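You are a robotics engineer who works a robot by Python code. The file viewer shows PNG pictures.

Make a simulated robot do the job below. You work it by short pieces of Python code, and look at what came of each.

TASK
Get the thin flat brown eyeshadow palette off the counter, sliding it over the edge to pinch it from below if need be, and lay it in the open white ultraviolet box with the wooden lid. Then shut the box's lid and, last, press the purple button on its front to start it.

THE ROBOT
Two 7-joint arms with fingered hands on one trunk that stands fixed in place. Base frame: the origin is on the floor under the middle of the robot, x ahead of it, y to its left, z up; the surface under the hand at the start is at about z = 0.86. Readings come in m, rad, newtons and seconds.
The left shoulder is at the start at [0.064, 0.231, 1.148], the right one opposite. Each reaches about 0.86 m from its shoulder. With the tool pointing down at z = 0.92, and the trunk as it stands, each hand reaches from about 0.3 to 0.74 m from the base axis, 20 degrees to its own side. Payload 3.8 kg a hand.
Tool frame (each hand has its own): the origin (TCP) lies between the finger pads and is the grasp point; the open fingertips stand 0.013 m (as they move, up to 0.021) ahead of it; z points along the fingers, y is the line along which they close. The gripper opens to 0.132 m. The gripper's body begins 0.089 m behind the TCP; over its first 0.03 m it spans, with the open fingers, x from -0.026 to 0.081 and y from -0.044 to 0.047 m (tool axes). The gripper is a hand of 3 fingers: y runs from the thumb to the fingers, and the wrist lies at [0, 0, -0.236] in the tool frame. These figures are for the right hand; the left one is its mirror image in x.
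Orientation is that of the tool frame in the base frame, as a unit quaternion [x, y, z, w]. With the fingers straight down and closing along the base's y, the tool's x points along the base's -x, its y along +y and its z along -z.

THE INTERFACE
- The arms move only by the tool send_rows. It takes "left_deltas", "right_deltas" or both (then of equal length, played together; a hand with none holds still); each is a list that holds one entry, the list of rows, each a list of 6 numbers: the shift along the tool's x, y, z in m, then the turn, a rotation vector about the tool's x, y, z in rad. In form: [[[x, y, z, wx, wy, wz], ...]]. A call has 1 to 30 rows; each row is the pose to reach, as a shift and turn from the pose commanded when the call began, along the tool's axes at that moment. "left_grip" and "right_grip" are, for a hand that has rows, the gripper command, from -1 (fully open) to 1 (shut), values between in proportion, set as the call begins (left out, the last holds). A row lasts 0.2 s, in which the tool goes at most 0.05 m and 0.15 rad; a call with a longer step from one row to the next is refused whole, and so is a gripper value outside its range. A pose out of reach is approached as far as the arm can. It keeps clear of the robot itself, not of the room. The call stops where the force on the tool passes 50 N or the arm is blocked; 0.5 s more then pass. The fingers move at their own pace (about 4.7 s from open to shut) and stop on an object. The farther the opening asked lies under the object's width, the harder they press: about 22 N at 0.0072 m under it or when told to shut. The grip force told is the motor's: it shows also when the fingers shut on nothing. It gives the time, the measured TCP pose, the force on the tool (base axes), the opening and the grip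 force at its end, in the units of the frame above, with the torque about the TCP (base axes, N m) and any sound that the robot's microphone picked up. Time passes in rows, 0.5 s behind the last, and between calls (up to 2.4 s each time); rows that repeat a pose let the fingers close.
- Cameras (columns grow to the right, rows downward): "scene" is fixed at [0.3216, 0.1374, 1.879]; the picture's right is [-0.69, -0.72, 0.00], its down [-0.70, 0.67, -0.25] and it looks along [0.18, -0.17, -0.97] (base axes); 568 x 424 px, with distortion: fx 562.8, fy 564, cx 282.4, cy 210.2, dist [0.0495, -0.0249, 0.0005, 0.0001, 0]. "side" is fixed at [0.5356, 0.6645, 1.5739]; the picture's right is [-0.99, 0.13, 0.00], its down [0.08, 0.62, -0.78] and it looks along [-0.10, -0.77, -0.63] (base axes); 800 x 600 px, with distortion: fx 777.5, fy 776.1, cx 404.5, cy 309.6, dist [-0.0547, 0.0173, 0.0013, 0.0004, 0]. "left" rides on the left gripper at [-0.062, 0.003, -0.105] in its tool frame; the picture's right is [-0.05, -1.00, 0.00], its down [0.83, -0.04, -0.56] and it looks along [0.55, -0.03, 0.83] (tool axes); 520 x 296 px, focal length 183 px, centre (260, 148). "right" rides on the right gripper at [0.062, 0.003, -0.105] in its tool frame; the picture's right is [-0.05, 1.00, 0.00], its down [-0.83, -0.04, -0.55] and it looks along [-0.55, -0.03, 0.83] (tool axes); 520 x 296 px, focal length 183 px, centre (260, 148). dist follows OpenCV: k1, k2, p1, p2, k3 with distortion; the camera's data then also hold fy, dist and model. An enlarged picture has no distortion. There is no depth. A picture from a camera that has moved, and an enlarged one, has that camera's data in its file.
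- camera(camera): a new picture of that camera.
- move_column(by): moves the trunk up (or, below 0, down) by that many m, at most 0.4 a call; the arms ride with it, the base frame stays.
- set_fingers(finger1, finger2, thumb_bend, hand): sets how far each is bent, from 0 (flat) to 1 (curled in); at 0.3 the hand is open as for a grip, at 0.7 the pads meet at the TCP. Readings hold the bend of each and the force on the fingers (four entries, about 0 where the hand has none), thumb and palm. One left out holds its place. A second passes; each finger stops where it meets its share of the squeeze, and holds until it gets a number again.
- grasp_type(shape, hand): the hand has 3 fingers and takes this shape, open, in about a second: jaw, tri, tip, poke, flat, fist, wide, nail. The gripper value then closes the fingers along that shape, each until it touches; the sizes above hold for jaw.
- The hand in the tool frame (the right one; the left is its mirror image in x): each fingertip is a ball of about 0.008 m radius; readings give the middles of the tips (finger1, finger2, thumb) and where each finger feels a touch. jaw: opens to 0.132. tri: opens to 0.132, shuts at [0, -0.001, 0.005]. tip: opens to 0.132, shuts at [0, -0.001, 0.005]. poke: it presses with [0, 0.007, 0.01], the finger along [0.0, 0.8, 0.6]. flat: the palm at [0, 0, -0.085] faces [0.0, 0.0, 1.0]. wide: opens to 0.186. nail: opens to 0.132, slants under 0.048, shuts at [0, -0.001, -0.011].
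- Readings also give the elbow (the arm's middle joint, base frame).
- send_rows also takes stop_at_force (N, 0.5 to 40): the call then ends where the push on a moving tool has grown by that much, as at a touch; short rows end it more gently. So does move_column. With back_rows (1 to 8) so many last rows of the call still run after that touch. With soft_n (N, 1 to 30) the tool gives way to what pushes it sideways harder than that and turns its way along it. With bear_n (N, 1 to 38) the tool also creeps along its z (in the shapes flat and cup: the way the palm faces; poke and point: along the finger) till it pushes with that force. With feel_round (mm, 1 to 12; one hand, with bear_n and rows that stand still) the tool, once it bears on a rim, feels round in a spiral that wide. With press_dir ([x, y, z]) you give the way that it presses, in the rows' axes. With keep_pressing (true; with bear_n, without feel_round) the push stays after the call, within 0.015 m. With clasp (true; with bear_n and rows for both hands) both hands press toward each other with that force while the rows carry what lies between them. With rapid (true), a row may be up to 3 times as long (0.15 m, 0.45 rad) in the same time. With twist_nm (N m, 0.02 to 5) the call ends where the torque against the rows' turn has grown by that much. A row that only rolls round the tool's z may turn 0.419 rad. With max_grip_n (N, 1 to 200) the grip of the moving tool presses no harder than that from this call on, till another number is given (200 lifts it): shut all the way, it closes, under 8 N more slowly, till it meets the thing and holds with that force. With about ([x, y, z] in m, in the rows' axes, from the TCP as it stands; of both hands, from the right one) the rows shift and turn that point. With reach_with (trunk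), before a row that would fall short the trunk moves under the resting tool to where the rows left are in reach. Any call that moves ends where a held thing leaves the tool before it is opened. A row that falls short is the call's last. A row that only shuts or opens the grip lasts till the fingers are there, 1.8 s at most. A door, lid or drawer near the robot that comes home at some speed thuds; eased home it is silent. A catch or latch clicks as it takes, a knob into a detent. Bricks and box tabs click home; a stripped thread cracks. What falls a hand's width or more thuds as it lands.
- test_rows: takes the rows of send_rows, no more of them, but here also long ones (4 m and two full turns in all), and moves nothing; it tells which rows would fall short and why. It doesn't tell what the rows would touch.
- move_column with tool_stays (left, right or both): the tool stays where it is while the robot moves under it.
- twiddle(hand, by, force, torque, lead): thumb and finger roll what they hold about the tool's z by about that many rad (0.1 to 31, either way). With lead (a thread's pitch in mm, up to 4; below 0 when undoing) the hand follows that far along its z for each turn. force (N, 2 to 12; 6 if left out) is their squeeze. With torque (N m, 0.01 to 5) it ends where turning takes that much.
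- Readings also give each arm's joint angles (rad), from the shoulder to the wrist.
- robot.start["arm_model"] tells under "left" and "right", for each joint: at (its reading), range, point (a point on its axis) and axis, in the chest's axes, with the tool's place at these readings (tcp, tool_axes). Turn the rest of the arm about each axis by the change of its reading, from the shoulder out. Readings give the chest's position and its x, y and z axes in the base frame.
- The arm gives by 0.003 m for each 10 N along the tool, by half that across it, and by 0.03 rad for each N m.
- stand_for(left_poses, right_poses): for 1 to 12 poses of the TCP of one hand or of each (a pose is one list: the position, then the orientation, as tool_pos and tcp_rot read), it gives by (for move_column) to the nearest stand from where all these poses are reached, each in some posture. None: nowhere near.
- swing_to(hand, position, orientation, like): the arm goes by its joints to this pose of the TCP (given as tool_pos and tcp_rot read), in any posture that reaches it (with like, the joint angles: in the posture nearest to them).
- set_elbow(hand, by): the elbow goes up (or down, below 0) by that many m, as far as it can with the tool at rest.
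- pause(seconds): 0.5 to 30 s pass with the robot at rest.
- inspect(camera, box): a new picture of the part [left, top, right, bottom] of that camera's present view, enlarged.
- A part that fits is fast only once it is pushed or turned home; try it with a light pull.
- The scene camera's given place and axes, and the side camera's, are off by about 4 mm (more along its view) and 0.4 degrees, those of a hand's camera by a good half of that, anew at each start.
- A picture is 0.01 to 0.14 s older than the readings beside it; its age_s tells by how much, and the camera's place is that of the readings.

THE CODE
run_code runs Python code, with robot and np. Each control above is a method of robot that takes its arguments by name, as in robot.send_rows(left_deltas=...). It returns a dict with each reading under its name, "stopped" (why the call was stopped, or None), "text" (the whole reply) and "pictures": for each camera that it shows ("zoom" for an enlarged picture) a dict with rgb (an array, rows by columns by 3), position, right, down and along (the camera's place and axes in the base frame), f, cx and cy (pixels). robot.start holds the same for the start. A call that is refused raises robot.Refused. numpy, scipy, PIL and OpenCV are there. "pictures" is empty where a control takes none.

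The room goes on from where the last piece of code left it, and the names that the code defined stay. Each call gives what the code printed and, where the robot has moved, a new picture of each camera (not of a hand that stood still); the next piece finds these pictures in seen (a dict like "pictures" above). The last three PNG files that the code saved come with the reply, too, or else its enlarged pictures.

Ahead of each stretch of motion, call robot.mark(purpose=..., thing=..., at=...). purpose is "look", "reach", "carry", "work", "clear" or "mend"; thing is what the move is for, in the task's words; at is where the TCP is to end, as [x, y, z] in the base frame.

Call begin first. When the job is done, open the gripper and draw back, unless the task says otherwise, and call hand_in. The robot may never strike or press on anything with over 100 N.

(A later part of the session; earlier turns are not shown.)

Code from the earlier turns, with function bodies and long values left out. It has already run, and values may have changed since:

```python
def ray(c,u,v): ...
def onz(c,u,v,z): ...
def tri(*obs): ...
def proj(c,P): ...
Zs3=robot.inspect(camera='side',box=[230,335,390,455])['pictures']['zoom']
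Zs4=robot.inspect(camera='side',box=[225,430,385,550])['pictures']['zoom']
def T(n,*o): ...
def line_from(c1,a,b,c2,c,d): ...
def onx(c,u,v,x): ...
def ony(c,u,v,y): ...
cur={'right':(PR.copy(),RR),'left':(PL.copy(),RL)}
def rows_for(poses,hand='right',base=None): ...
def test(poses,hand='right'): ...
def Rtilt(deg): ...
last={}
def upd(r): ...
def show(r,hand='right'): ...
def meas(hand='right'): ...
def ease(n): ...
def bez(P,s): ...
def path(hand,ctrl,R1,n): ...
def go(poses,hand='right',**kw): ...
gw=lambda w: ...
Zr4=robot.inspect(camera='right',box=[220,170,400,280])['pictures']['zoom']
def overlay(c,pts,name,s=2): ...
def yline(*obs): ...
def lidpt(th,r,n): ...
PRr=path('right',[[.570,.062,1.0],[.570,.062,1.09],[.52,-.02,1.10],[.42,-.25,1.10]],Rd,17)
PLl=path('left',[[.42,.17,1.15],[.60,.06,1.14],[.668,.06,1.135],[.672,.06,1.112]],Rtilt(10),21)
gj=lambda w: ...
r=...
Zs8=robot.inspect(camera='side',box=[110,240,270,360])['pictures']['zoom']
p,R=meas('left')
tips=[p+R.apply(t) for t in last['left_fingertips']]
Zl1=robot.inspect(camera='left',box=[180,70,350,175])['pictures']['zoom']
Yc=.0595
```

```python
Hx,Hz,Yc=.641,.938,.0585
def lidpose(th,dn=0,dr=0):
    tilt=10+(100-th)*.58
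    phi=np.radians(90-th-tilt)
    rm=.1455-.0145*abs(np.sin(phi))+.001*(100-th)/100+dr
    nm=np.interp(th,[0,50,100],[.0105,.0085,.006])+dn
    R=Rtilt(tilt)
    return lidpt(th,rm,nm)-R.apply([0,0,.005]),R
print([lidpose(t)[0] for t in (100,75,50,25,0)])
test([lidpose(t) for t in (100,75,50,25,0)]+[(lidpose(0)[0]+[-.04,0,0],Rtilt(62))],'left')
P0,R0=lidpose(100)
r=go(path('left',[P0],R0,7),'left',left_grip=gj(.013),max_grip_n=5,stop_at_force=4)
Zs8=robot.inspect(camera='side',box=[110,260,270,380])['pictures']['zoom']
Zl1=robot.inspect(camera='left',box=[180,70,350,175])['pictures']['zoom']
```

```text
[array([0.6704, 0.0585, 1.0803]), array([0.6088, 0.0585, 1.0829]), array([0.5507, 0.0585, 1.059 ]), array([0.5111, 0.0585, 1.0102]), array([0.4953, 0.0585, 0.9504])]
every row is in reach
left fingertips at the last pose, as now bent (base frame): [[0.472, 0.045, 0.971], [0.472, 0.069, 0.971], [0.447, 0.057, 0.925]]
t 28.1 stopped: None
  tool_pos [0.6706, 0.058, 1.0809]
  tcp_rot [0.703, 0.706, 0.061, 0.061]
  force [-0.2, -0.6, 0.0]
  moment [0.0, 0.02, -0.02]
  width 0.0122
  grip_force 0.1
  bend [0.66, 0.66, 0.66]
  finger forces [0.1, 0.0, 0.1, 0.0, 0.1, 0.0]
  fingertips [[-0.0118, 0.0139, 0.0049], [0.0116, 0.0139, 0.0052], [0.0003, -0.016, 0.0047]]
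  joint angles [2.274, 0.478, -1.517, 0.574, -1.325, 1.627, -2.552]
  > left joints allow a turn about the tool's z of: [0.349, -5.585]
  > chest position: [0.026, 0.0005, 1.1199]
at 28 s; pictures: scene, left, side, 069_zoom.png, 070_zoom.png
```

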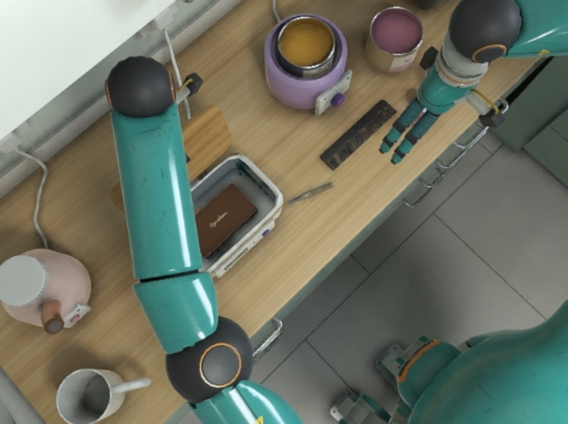

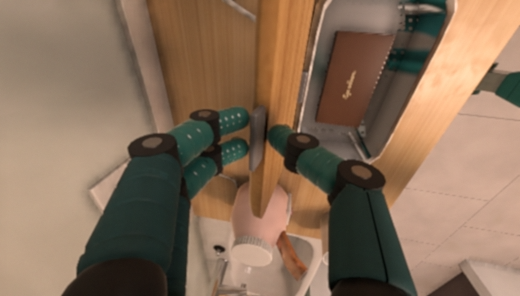

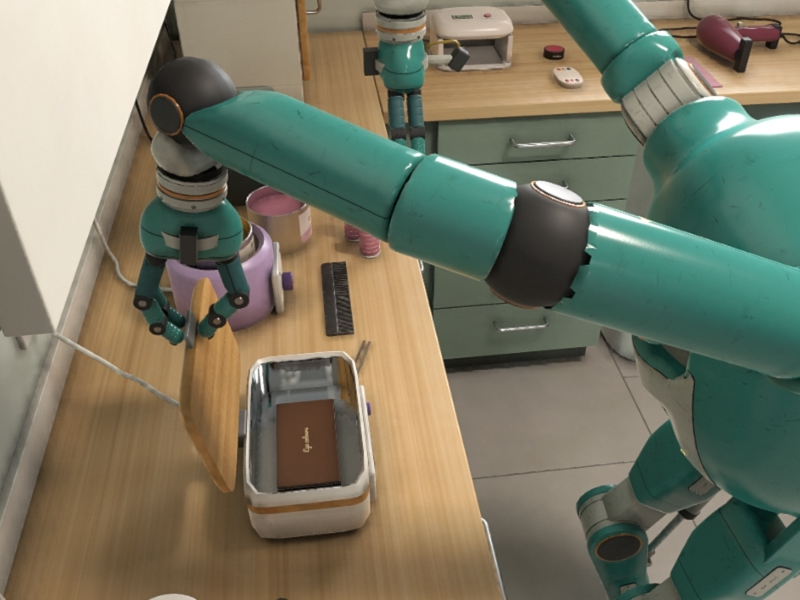

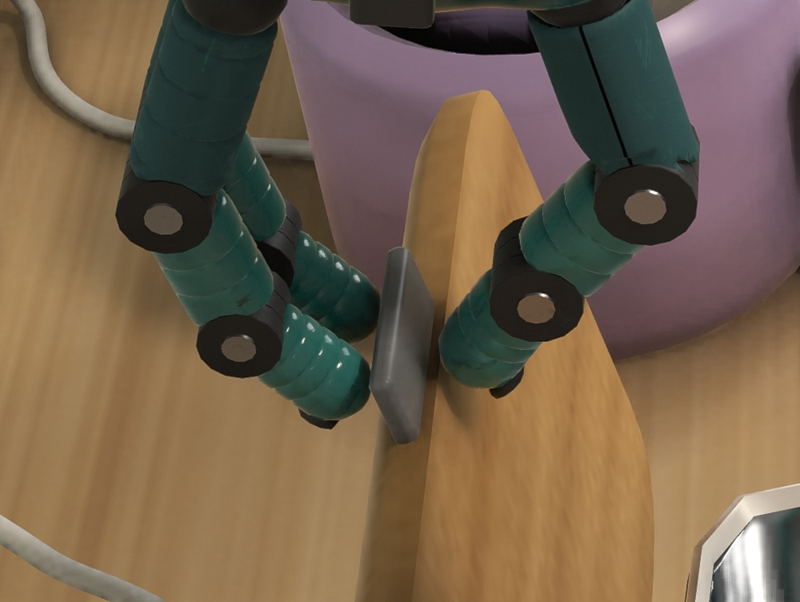

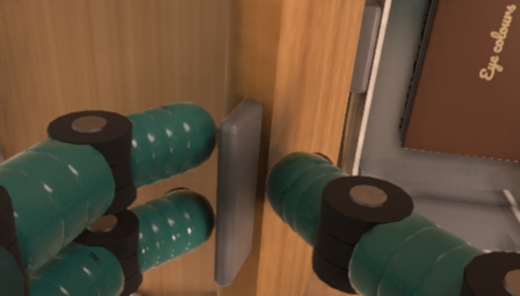

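```python
robot.mark(purpose='work',thing="ultraviolet box's wooden lid",at=[.495,.0585,.948])
r=go([lidpose(100-62*s) for s in ease(17)],'left')
Zs8=robot.inspect(camera='side',box=[220,290,420,460])['pictures']['zoom']
Zl1=robot.inspect(camera='left',box=[180,70,350,175])['pictures']['zoom']
```

```text
t 31.9 stopped: None
  tool_pos [0.5296, 0.0582, 1.0397]
  tcp_rot [0.65, 0.652, 0.276, 0.277]
  force [0.2, 0.3, 0.9]
  moment [0.06, -0.03, 0.02]
  width 0.0121
  grip_force 0.0
  bend [0.66, 0.66, 0.66]
  finger forces [0.2, 0.2, 0.0, 0.0, 0.0, 0.1]
  fingertips [[-0.0117, 0.0153, 0.0051], [0.0123, 0.0146, 0.0048], [0.0003, -0.016, 0.0054]]
  joint angles [2.368, 0.962, -1.682, 2.164, -2.019, 1.344, -1.316]
  > left joints allow a turn about the tool's z of: [1.92, -4.712]
  > chest position: [0.0258, 0.0005, 1.1201]
at 32 s; pictures: scene, left, side, 073_zoom.png, 074_zoom.png
```

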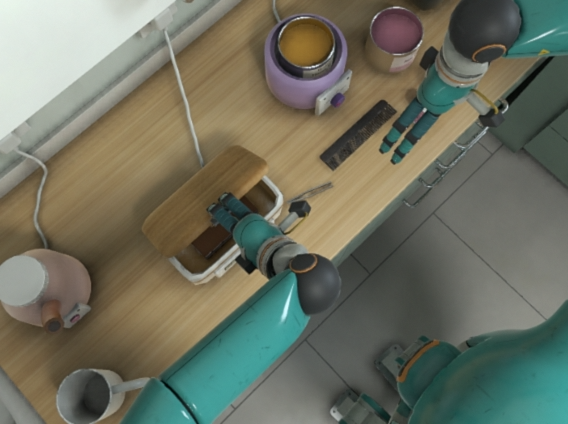

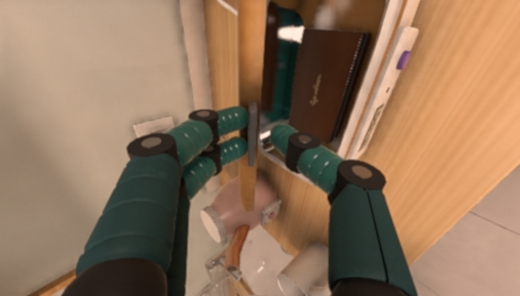

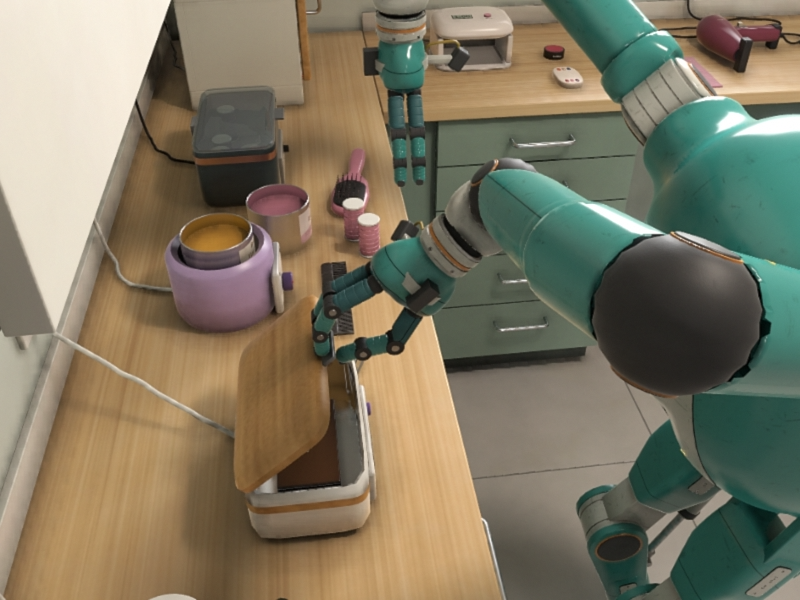

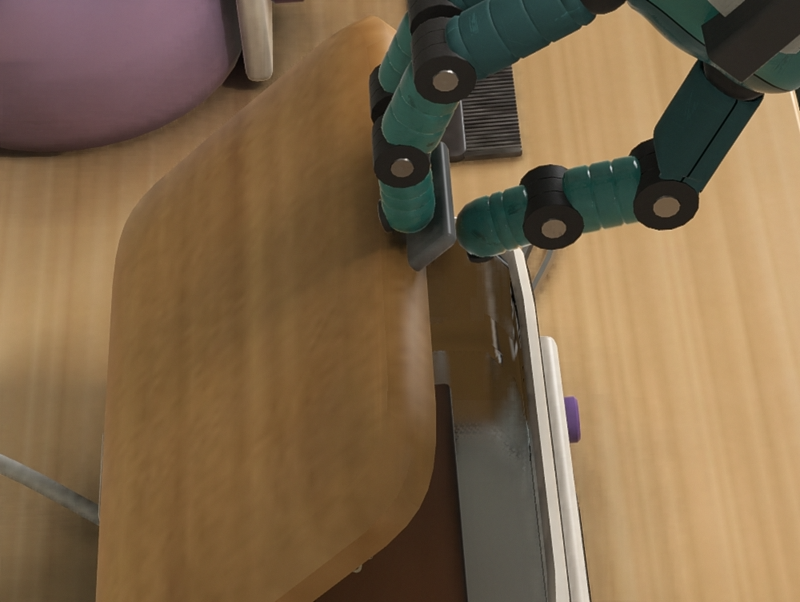

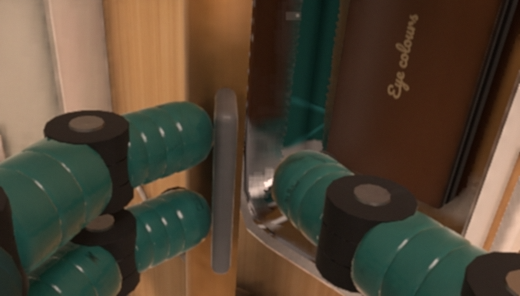

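```python
Hl2=seen['left']
poses=[lidpose(th,dr=.001*(38-th)/38) for th in list(np.linspace(38,6,9)[1:])+[4,2.5,1.2,0]]
Pe,Re=poses[-1]
poses+=[(Pe+[0,0,-d],Re) for d in np.arange(.0015,.0095,.0012)]
r=go(poses,'left',stop_at_force=4)
Zs8=robot.inspect(camera='side',box=[220,330,470,550])['pictures']['zoom']
Zl1=robot.inspect(camera='left',box=[160,0,420,200])['pictures']['zoom']
```

```text
t 37.8 stopped: None
  tool_pos [0.4946, 0.0569, 0.9419]
  tcp_rot [0.586, 0.587, 0.393, 0.396]
  force [0.1, -0.7, 1.5]
  moment [-0.01, -0.02, -0.02]
  width 0.0135
  grip_force 0.0
  bend [0.66, 0.66, 0.66]
  finger forces [0.1, 0.7, 0.1, 0.0, 0.0, 0.0]
  fingertips [[-0.0117, 0.0153, 0.0051], [0.0123, 0.0146, 0.0048], [0.0, -0.0163, 0.0043]]
  joint angles [2.25, 0.627, -2.056, 2.372, -2.674, 1.728, -0.668]
  > left_touch: [-, [0.0127, 0.0107, 0.0121], -]
  > left joints allow a turn about the tool's z of: [2.967, -4.014]
  > chest position: [0.0275, -0.0008, 1.1193]
  > heard: click
at 38 s; pictures: scene, left, side, 077_zoom.png, 078_zoom.png
```

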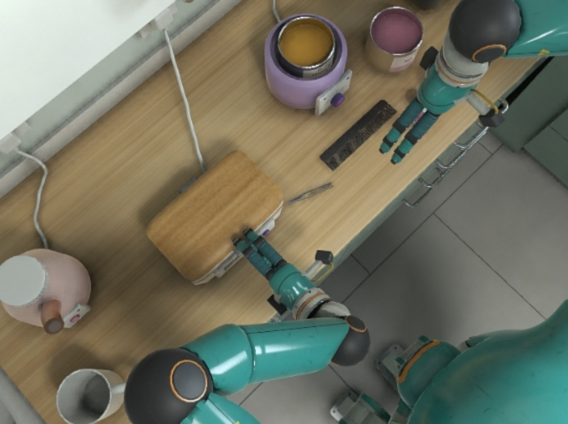

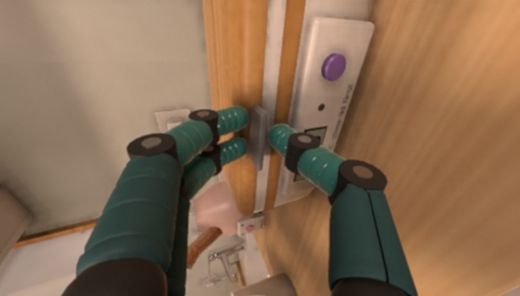

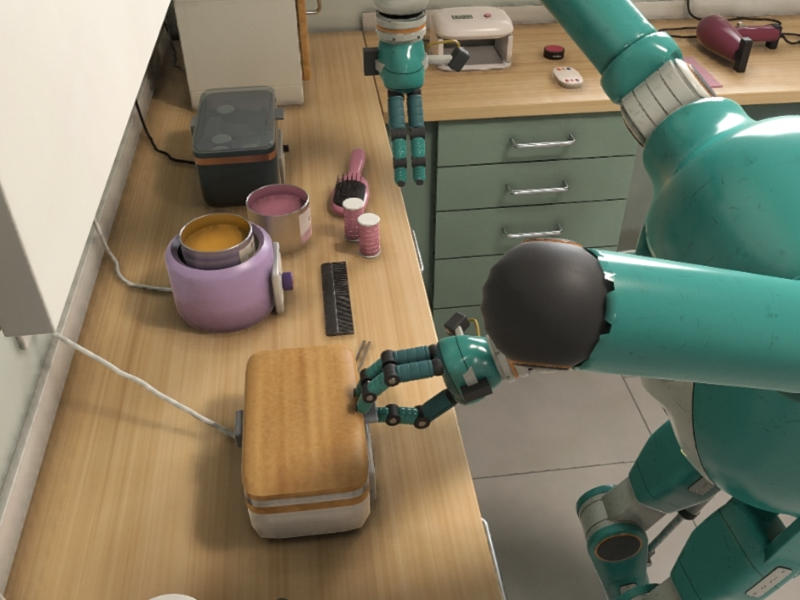

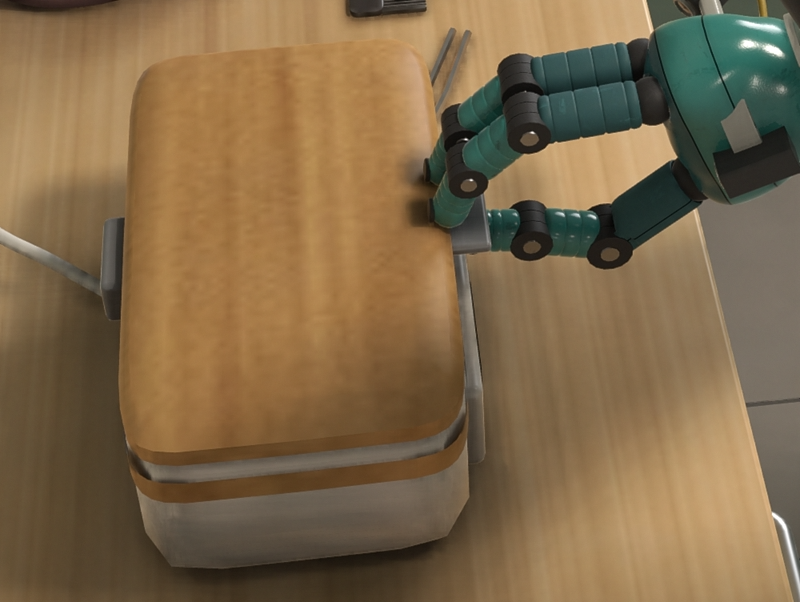

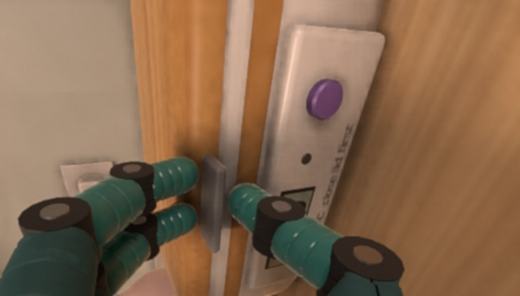

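```python
B=T('button',(Zl1,326,99-3),(Hl2,405,60-2),(Zs3,703-4,369),(Zr4,219,101))
print(onx(Zl1,326,96,.494))
robot.mark(purpose='reach',thing='purple button',at=[.44,.0135,.902])
poses=path('left',[[.462,.0585,.946],[.44,.05,.94],[.437,.0135,.905]],Rtilt(42),10)
test(poses,'left')
r=go(poses,'left')
if not r['stopped']:
    r=upd(robot.grasp_type(shape='poke',hand='left'));show(r,'left')
Zs8=robot.inspect(camera='side',box=[300,280,560,480])['pictures']['zoom']
```

```text
button [0.4947 0.0127 0.8946] [0.0008 0.0019 0.0013 0.0018]
[0.494  0.0119 0.896 ]
every row is in reach
left fingertips at the last pose, as now bent (base frame): [[0.452, 0.0, 0.912], [0.452, 0.024, 0.912], [0.428, 0.012, 0.892]]
t 40.2 stopped: None
  tool_pos [0.437, 0.0119, 0.9048]
  tcp_rot [0.661, 0.66, 0.254, 0.252]
  force [-0.1, 0.3, -0.5]
  moment [0.0, -0.01, 0.01]
  width 0.0135
  grip_force 0.1
  bend [0.66, 0.66, 0.65]
  finger forces [0.1, 0.1, 0.1, 0.1, 0.1, 0.0]
  fingertips [[-0.0117, 0.0153, 0.0051], [0.0122, 0.015, 0.0064], [0.0, -0.0163, 0.0043]]
  joint angles [2.255, 0.613, -1.826, 2.293, -2.192, 1.452, -0.834]
  > left joints allow a turn about the tool's z of: [2.793, -4.363]
  > chest position: [0.0255, 0.0, 1.1218]
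t 41.8 stopped: None
  tool_pos [0.4373, 0.0118, 0.9047]
  tcp_rot [0.661, 0.66, 0.254, 0.252]
  force [-0.6, 0.4, 0.2]
  moment [0.01, -0.03, -0.01]
  width 0.0002
  grip_force 0.1
  bend [0.72, 0.73, 1.0]
  finger forces [0.0, 0.1, 0.0, 0.0, 0.0, 0.0]
  fingertips [[-0.0123, 0.0171, -0.0183], [0.0123, 0.0159, -0.0187], [0.0006, 0.0252, -0.0155]]
  joint angles [2.255, 0.613, -1.826, 2.293, -2.194, 1.452, -0.836]
  > chest position: [0.0256, -0.0001, 1.1218]
at 42 s; pictures: scene, left, side, 083_zoom.png
```

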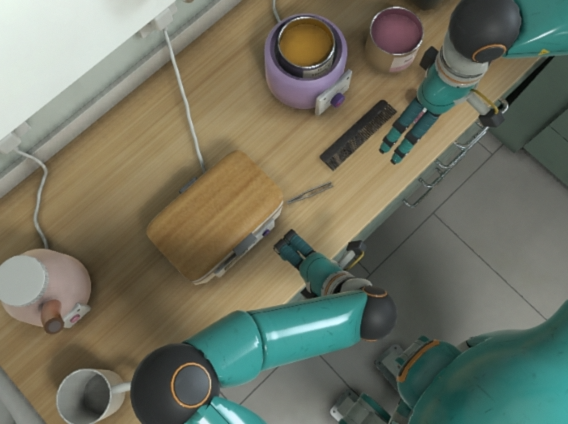

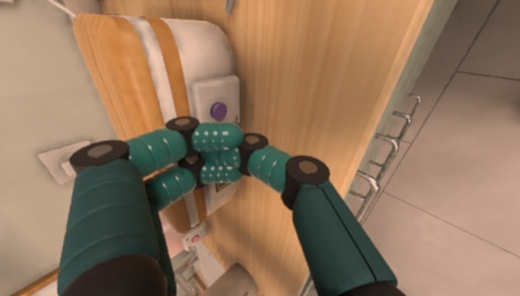

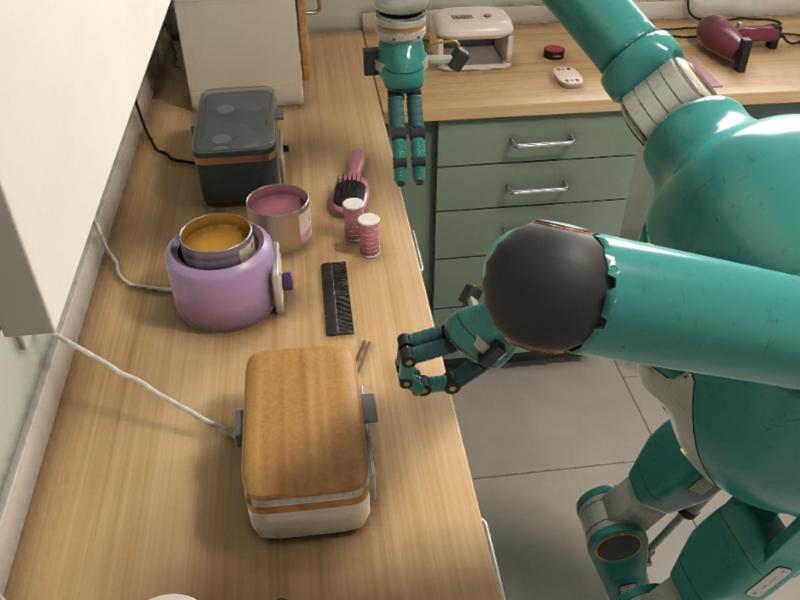

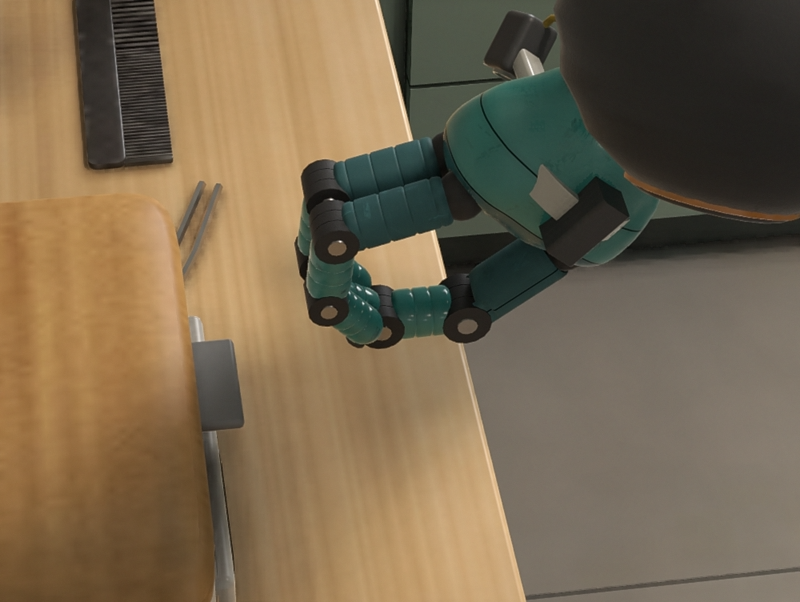

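```python
print(r['text'])
rr=robot.inspect(camera='left',box=[60,70,360,240]);print(rr['text']);Zl1=rr['pictures']['zoom']
Zs8=robot.inspect(camera='side',box=[370,310,504,410])['pictures']['zoom']
Zc8=robot.inspect(camera='scene',box=[245,205,345,295])['pictures']['zoom']
p,R=meas('left')
for t in last['left_fingertips']+[[0,.007,.01]]: print(p+R.apply(t),proj(Zs8,p+R.apply(t)),proj(Zl1,p+R.apply(t)),proj(Zc8,p+R.apply(t)))
x=test([cur['left']],'left')
```

```text
t: 41.8
left_tool_pos: [0.4373, 0.0118, 0.9047]
left_tcp_rot: [0.661, 0.66, 0.254, 0.252]
left_force: [-0.6, 0.4, 0.2]
left_moment: [0.01, -0.03, -0.01]
left_width: 0.0002
left_grip_force: 0.1
left_shape: poke
left_bend: [0.72, 0.73, 1.0]
left_finger forces: [0.0, 0.1, 0.0, 0.0, 0.0, 0.0]
left_fingertips: [[-0.0123, 0.0171, -0.0183], [0.0123, 0.0159, -0.0187], [0.0006, 0.0252, -0.0155]]
left_joint angles: [2.255, 0.613, -1.826, 2.293, -2.194, 1.452, -0.836]
left_elbow: [0.3786, 0.2454, 1.2398]
right_tool_pos: [0.4215, -0.2513, 1.0996]
right_tcp_rot: [0.001, 1.0, -0.001, -0.002]
right_force: [0.3, -0.3, 1.1]
right_moment: [0.01, 0.03, -0.01]
right_width: 0.1367
right_grip_force: 0.0
right_shape: wide
right_bend: [0.26, 0.26, 0.27]
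right_finger forces: [0.0, 0.0, 0.0, 0.0, 0.0, 0.0]
right_fingertips: [[0.0121, 0.0786, 0.0025], [-0.0115, 0.0786, 0.0028], [0.0004, -0.0802, 0.0021]]
right_joint angles: [2.655, 1.471, -1.883, 1.923, -0.998, 1.606, 2.463]
right_elbow: [0.2157, -0.4663, 1.3123]
trunk travel left (down, up): [-0.419, 0.063]
chest position: [0.0256, -0.0001, 1.1218]
chest axes: [[0.9333, 0.0, -0.3592], [0.0, 1.0, 0.0], [0.3592, 0.0, 0.9333]]
1.73 times; it has an f, cx and cy of its own
[ 0.4378 -0.0006  0.9297] [265.9245 391.3688] [294.8225 116.3164] [278.5216 205.5296]
[0.4366 0.024  0.9293] [289.0243 478.8688] [300.6144 176.7785] [231.9093 254.1061]
[0.4457 0.0123 0.9331] [235.3859 427.5469] [273.6638 143.618 ] [238.0322 212.4388]
[0.4492 0.0118 0.9019] [217.2541 538.5682] [330.0116 108.6929] [232.1538 220.1301]
every row is in reach
left fingertips at the last pose, as now bent (base frame): [[0.438, 0.0, 0.931], [0.437, 0.024, 0.93], [0.445, 0.012, 0.934]]
at 42 s; pictures: scene, side, 085_zoom.png, 086_zoom.png, 087_zoom.png
```

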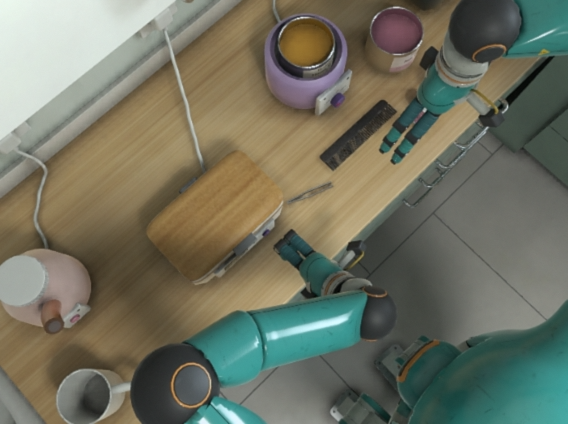

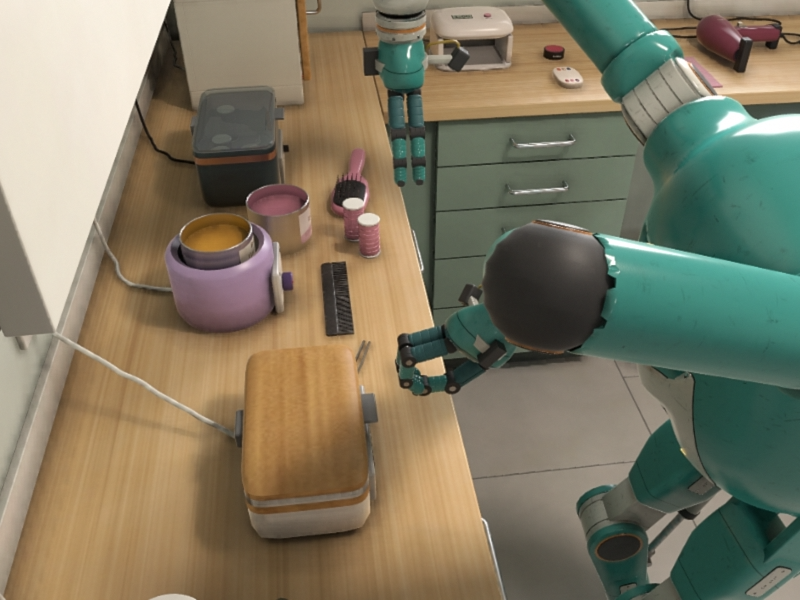

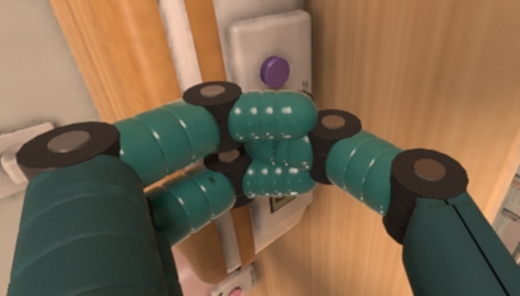

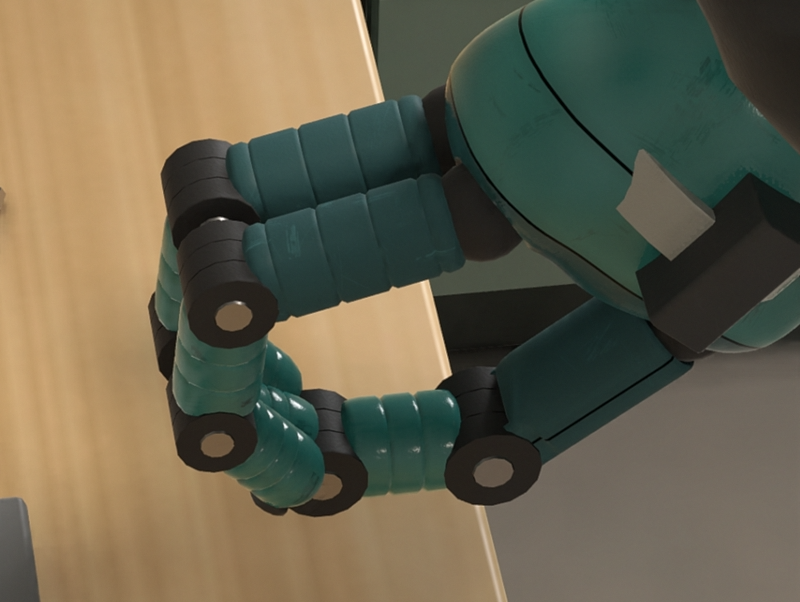

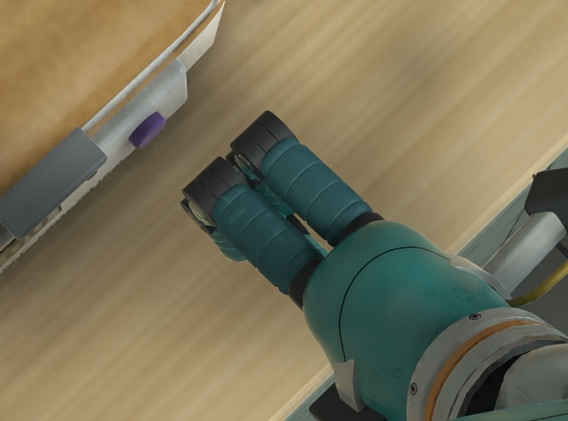

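```python
r=upd(robot.set_fingers(finger1=0.5,hand='left'));show(r,'left')
p,R=meas('left')
for t in last['left_fingertips']: print(p+R.apply(t))
Zs8=robot.inspect(camera='side',box=[340,310,500,430])['pictures']['zoom']
Zl1=robot.inspect(camera='left',box=[60,70,360,240])['pictures']['zoom']
```

```text
t 43.1 stopped: None
  tool_pos [0.4373, 0.0118, 0.9047]
  tcp_rot [0.661, 0.66, 0.254, 0.252]
  force [-0.5, 0.4, -0.1]
  moment [-0.01, 0.01, 0.0]
  width 0.0002
  grip_force 0.1
  bend [0.73, 0.73, 1.0]
  finger forces [0.1, 0.0, 0.1, 0.1, 0.0, 0.1]
  fingertips [[-0.0122, 0.0155, -0.0168], [0.0123, 0.0159, -0.0187], [-0.0008, 0.0241, -0.0165]]
  joint angles [2.255, 0.613, -1.826, 2.293, -2.194, 1.452, -0.836]
  > chest position: [0.0256, -0.0001, 1.1218]
[ 0.4376 -0.0005  0.9275]
[0.4366 0.024  0.9293]
[0.4442 0.0109 0.9331]
at 43 s; pictures: scene, side, 091_zoom.png, 092_zoom.png
```

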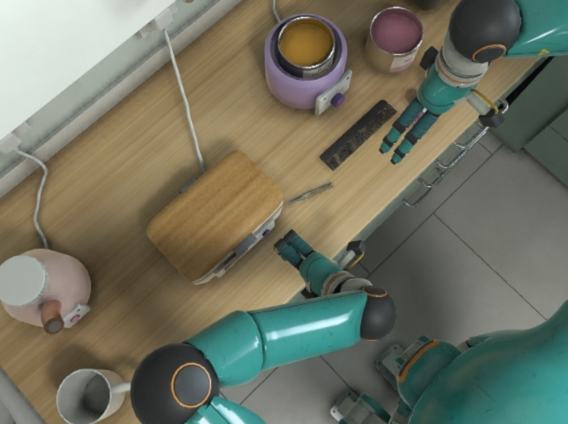

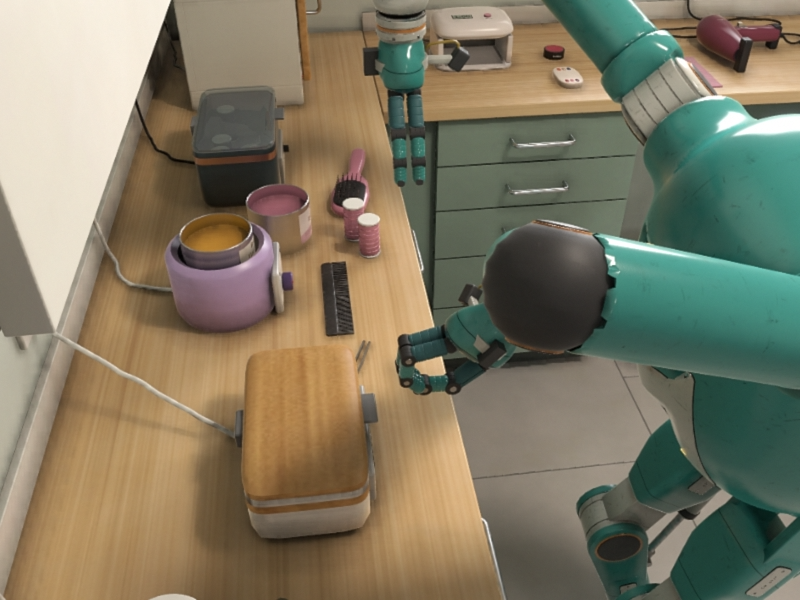

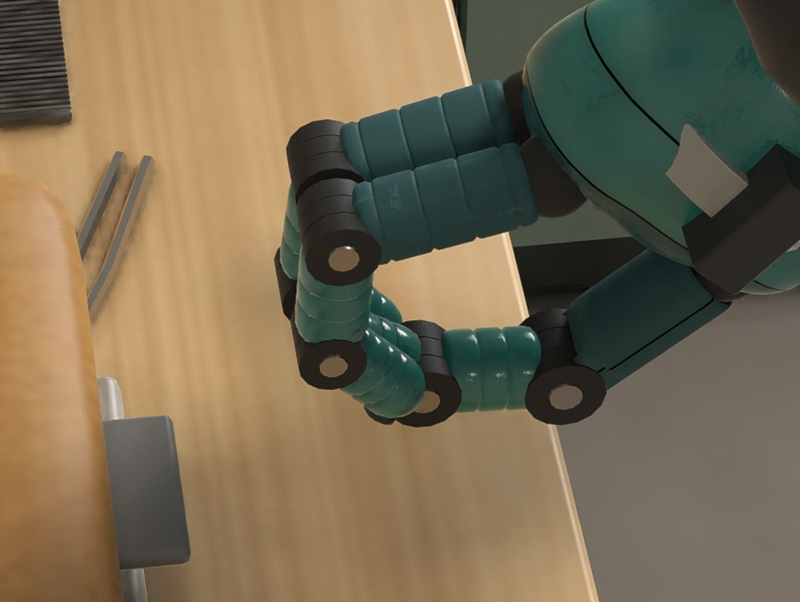

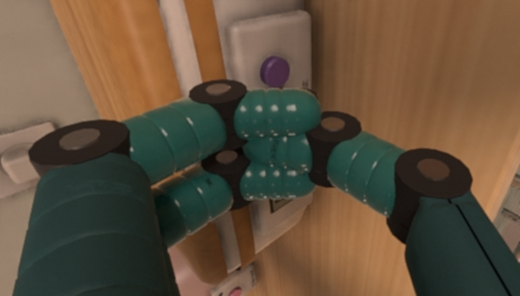

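```python
x=test([cur['left']],'left')
robot.mark(purpose='mend',thing='purple button',at=[.437,.0135,.905])
r=go([cur['left']],'left',max_grip_n=200)
Zl1=robot.inspect(camera='left',box=[60,70,360,240])['pictures']['zoom']
```

```text
every row is in reach
left fingertips at the last pose, as now bent (base frame): [[0.438, 0.0, 0.927], [0.437, 0.024, 0.93], [0.445, 0.012, 0.933]]
t 43.8 stopped: None
  tool_pos [0.4374, 0.0118, 0.9047]
  tcp_rot [0.661, 0.66, 0.254, 0.252]
  force [0.4, -0.3, 0.0]
  moment [0.0, -0.02, 0.0]
  width 0.0002
  grip_force 0.0
  bend [0.71, 0.73, 1.0]
  finger forces [0.0, 0.0, 0.0, 0.1, 0.1, 0.0]
  fingertips [[-0.012, 0.0162, -0.0127], [0.0123, 0.0159, -0.0187], [-0.0001, 0.0233, -0.0147]]
  joint angles [2.255, 0.613, -1.826, 2.293, -2.194, 1.452, -0.836]
  > left joints allow a turn about the tool's z of: [2.793, -4.363]
  > chest position: [0.0256, -0.0001, 1.1218]
at 44 s; pictures: scene, side, 096_zoom.png
```

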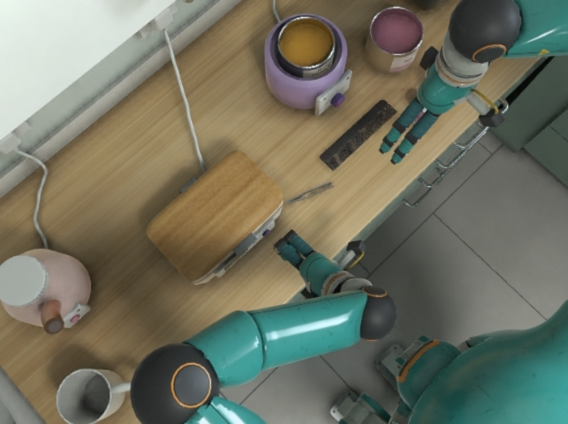

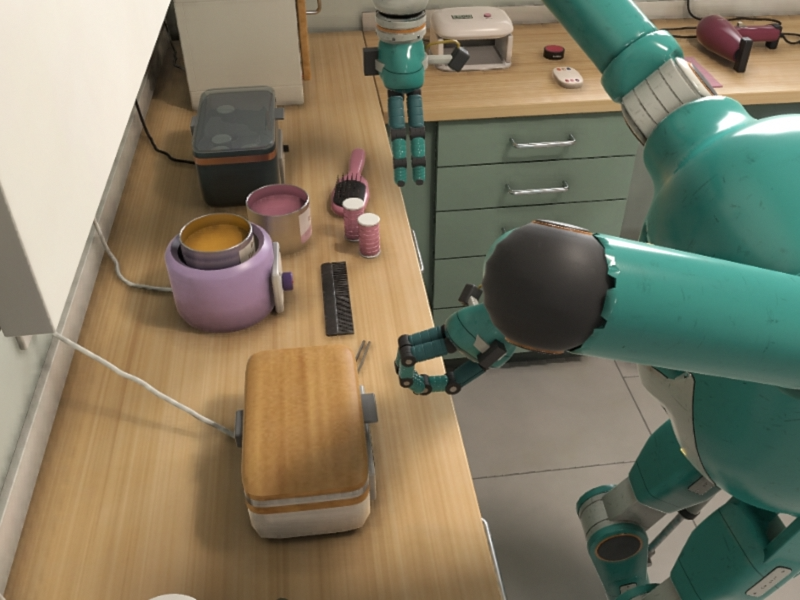

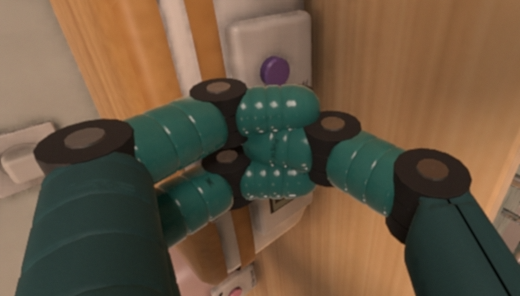

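```python
x=test([cur['left']],'left');print({k:v for k,v in x.items() if k!='pictures'})
Zl1=robot.inspect(camera='left',box=[60,70,360,240])['pictures']['zoom']
Zs8=robot.inspect(camera='side',box=[370,310,504,410])['pictures']['zoom']
p,R=meas('left')
for n,uv,y in [('f j2',(233-5,316),.035),('f j3',(217-5,443),.034),('t j2',(493-5,472),.023),('t j3',(326-5,486),.022)]:
    print(n,R.inv().apply(ony(Zs8,*uv,y)-p))
```

```text
every row is in reach
left fingertips at the last pose, as now bent (base frame): [[0.441, 0.0, 0.926], [0.437, 0.024, 0.93], [0.445, 0.012, 0.933]]
{'stopped': None, 'text': 'every row is in reach\nleft fingertips at the last pose, as now bent (base frame): [[0.441, 0.0, 0.926], [0.437, 0.024, 0.93], [0.445, 0.012, 0.933]]', 'every row is in reach': '', 'left fingertips at the last pose, as now bent (base frame)': [[0.441, 0.0, 0.926], [0.437, 0.024, 0.93], [0.445, 0.012, 0.933]]}
f j2 [ 0.0235  0.0628 -0.0507]
f j3 [ 0.0223  0.0425 -0.0238]
t j2 [ 0.0113 -0.0167 -0.0423]
t j3 [ 0.0103  0.0076 -0.0197]
at 44 s; pictures: scene, side, 099_zoom.png, 100_zoom.png
```

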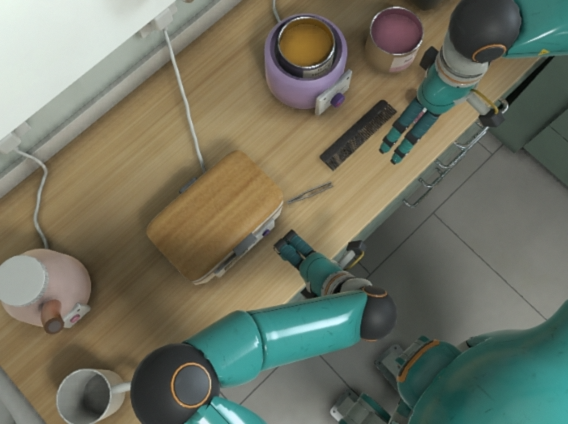

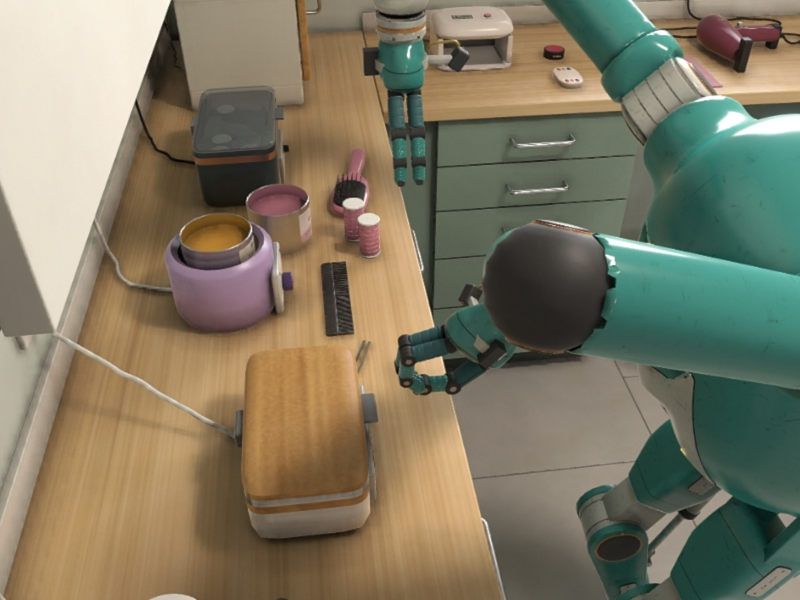

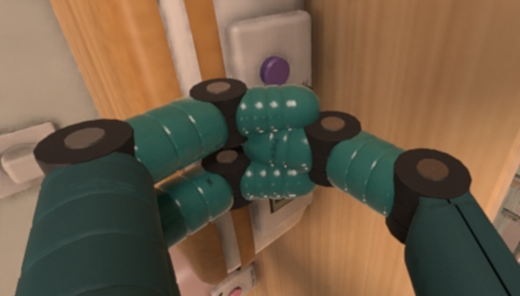

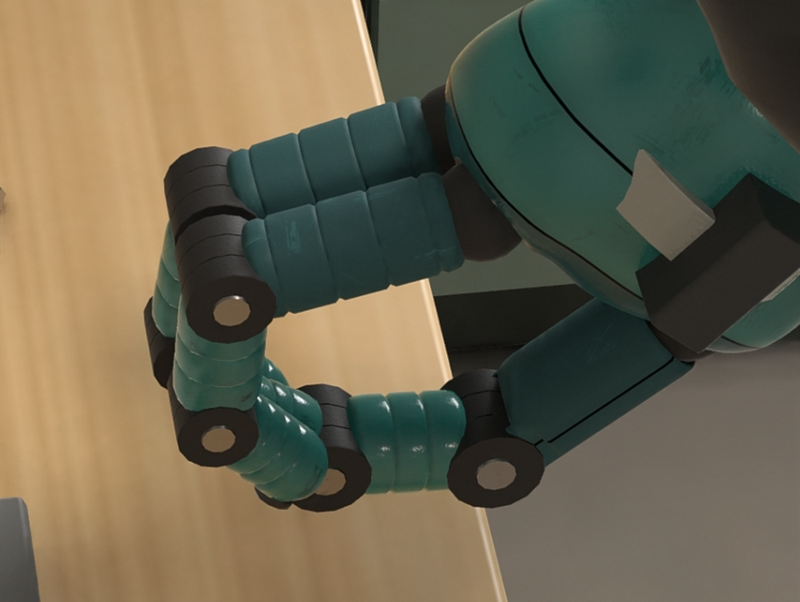

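```python
r=upd(robot.set_fingers(finger1=0.5,finger2=0.59,thumb_bend=0.74,hand='left'));show(r,'left')
p,R=meas('left')
for t in last['left_fingertips']: print(p+R.apply(t))
x=test([cur['left']],'left')
Zs8=robot.inspect(camera='side',box=[340,310,500,430])['pictures']['zoom']
Zl1=robot.inspect(camera='left',box=[60,70,360,240])['pictures']['zoom']
```

```text
t 45.1 stopped: None
  tool_pos [0.4373, 0.0118, 0.9047]
  tcp_rot [0.661, 0.66, 0.254, 0.252]
  force [-1.1, 0.3, 0.3]
  moment [0.0, 0.03, 0.0]
  width 0.0002
  grip_force 0.0
  bend [0.74, 0.76, 0.87]
  finger forces [0.0, 0.0, 0.1, 0.1, 0.1, 0.1]
  fingertips [[-0.0119, 0.0098, -0.011], [0.0123, 0.0052, -0.0121], [0.0005, 0.0125, -0.0114]]
  joint angles [2.255, 0.613, -1.826, 2.293, -2.194, 1.452, -0.836]
  > chest position: [0.0256, -0.0001, 1.1218]
[ 0.4372 -0.0001  0.9194]
[0.4331 0.0241 0.9172]
[0.439  0.0122 0.9215]
every row is in reach
left fingertips at the last pose, as now bent (base frame): [[0.437, 0.0, 0.921], [0.433, 0.024, 0.918], [0.44, 0.012, 0.922]]
at 45 s; pictures: scene, side, 104_zoom.png, 105_zoom.png
```

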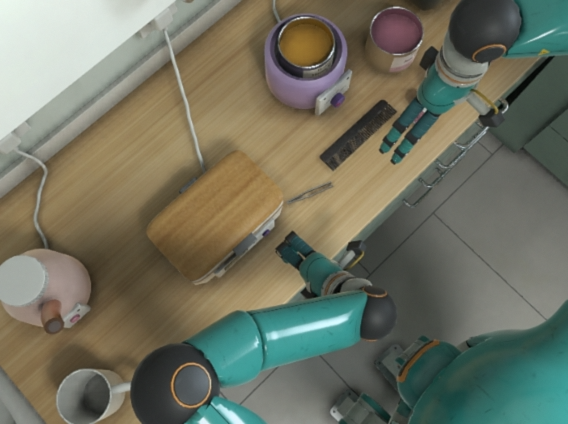

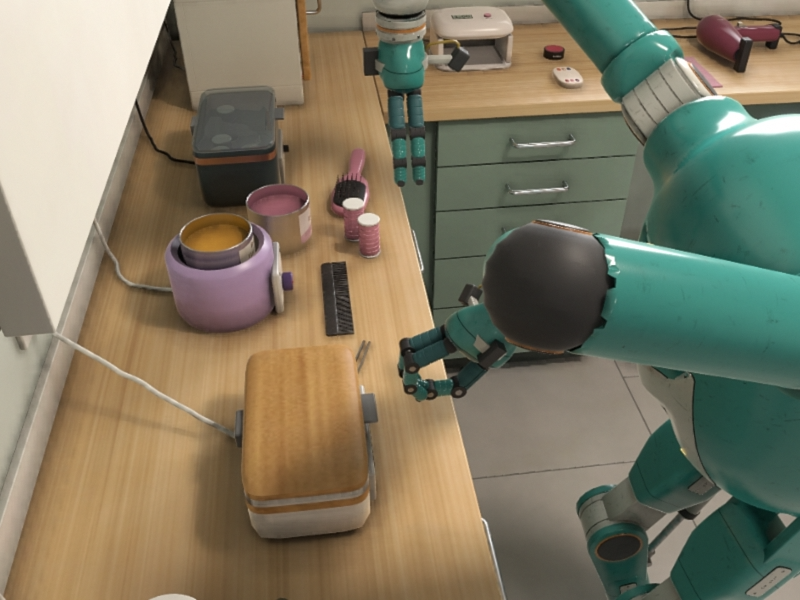

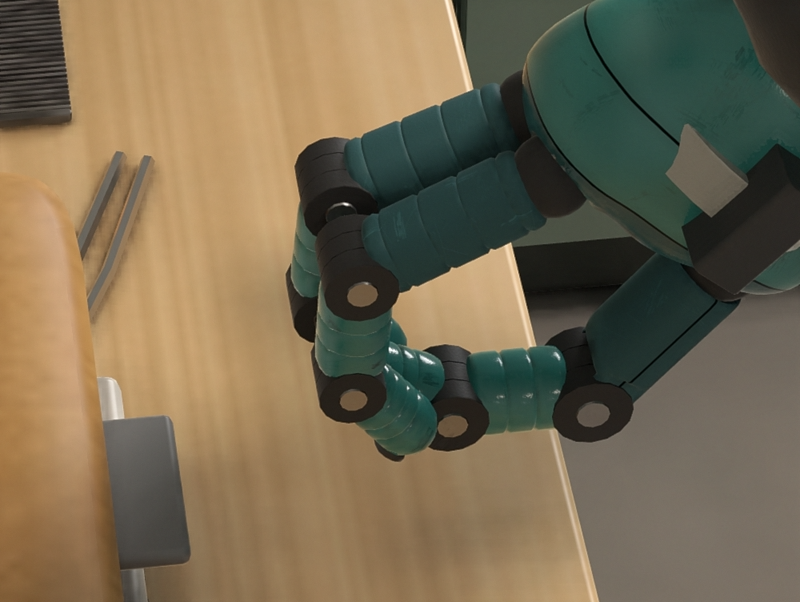

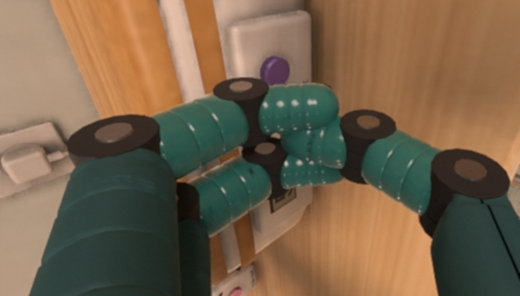

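```python
robot.mark(purpose='mend',thing='purple button',at=[.432,.024,.945])
r=go(path('left',[[.432,.0245,.945]],Rtilt(40),5),'left')
r=upd(robot.grasp_type(shape='jaw',hand='left'));show(r,'left')
```

```text
t 46.4 stopped: None
  tool_pos [0.4333, 0.023, 0.9451]
  tcp_rot [0.664, 0.665, 0.24, 0.244]
  force [0.3, 0.1, -0.2]
  moment [-0.03, 0.01, 0.01]
  width 0.0002
  grip_force 0.0
  bend [0.73, 0.76, 0.86]
  finger forces [0.0, 0.1, 0.0, 0.0, 0.1, 0.0]
  fingertips [[-0.0127, 0.0107, -0.0111], [0.0118, 0.0038, -0.0097], [-0.0003, 0.0119, -0.0107]]
  joint angles [2.323, 0.721, -1.756, 2.339, -2.066, 1.421, -0.922]
  > left joints allow a turn about the tool's z of: [2.443, -4.363]
  > chest position: [0.0256, 0.0, 1.1218]
t 47.3 stopped: None
  tool_pos [0.4333, 0.0229, 0.9447]
  tcp_rot [0.664, 0.665, 0.241, 0.243]
  force [0.3, 0.4, -0.3]
  moment [0.03, 0.0, -0.01]
  width 0.1313
  grip_force 0.1
  bend [0.3, 0.31, 0.32]
  finger forces [0.0, 0.0, 0.0, 0.0, 0.0, 0.0]
  fingertips [[-0.012, 0.0729, 0.0049], [0.0116, 0.0709, 0.0067], [-0.0007, -0.0716, 0.0059]]
  joint angles [2.321, 0.721, -1.756, 2.337, -2.066, 1.422, -0.922]
  > chest position: [0.0256, -0.0001, 1.1218]
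at 47 s; pictures: scene, left, side
```

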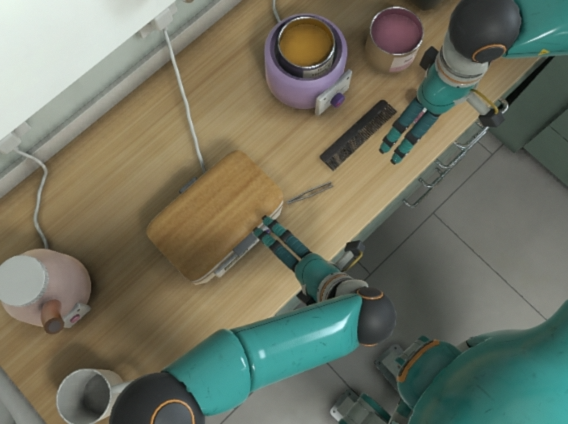

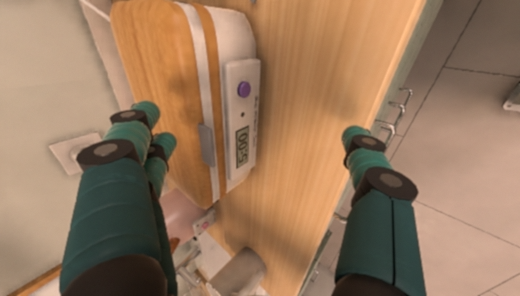

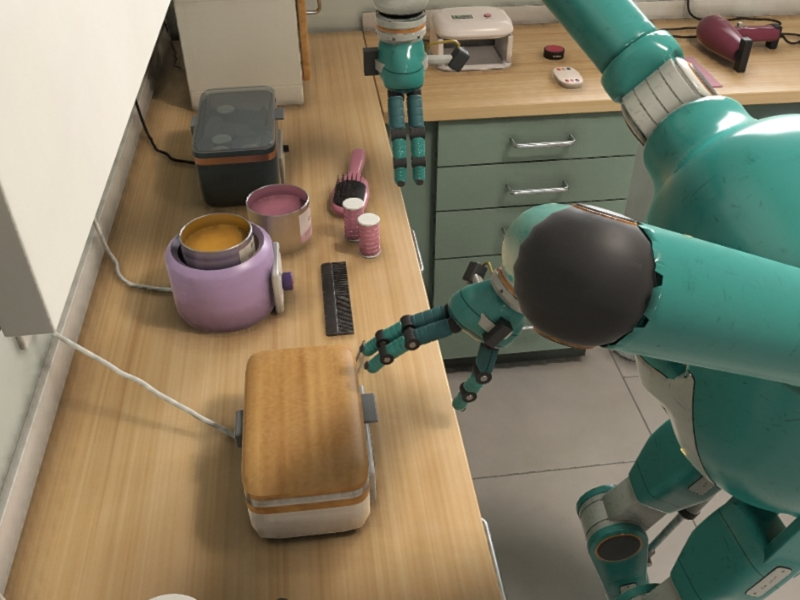

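```python
Hl3=seen['left']
robot.mark(purpose='reach',thing='purple button',at=[.44,.025,.875])
r=upd(robot.set_fingers(finger1=0.5,finger2=0.59,thumb_bend=0.76,hand='left'));show(r,'left')
p,R=meas('left')
for t in last['left_fingertips']: print(p+R.apply(t))
x=test([cur['left']],'left')
Zs8=robot.inspect(camera='side',box=[340,290,500,410])['pictures']['zoom']
Zl1=robot.inspect(camera='left',box=[120,50,340,180])['pictures']['zoom']
for t in last['left_fingertips']: print(proj(Zl1,p+R.apply(t)),proj(Zs8,p+R.apply(t)))
```

```text
t 48.6 stopped: None
  tool_pos [0.4333, 0.0229, 0.9447]
  tcp_rot [0.664, 0.665, 0.241, 0.243]
  force [1.2, 0.0, -0.3]
  moment [0.0, -0.04, -0.02]
  width 0.0505
  grip_force 0.0
  bend [0.42, 0.49, 0.7]
  finger forces [0.1, 0.0, 0.0, 0.0, 0.0, 0.1]
  fingertips [[-0.012, 0.0537, 0.0079], [0.0115, 0.041, 0.0118], [-0.0001, -0.0109, 0.0075]]
  joint angles [2.323, 0.721, -1.756, 2.337, -2.066, 1.422, -0.922]
  > chest position: [0.0256, -0.0001, 1.1218]
[0.4795 0.011  0.9732]
[0.4723 0.0345 0.962 ]
[0.4298 0.0228 0.9319]
every row is in reach
left fingertips at the last pose, as now bent (base frame): [[0.479, 0.011, 0.974], [0.471, 0.035, 0.963], [0.429, 0.023, 0.933]]
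[141.4533 148.4671] [200.3264 339.8138]
[199.1208 212.1768] [243.9155 443.5579]
[361.2205 195.3655] [420.4237 485.4064]
at 49 s; pictures: scene, left, side, 112_zoom.png, 113_zoom.png
```

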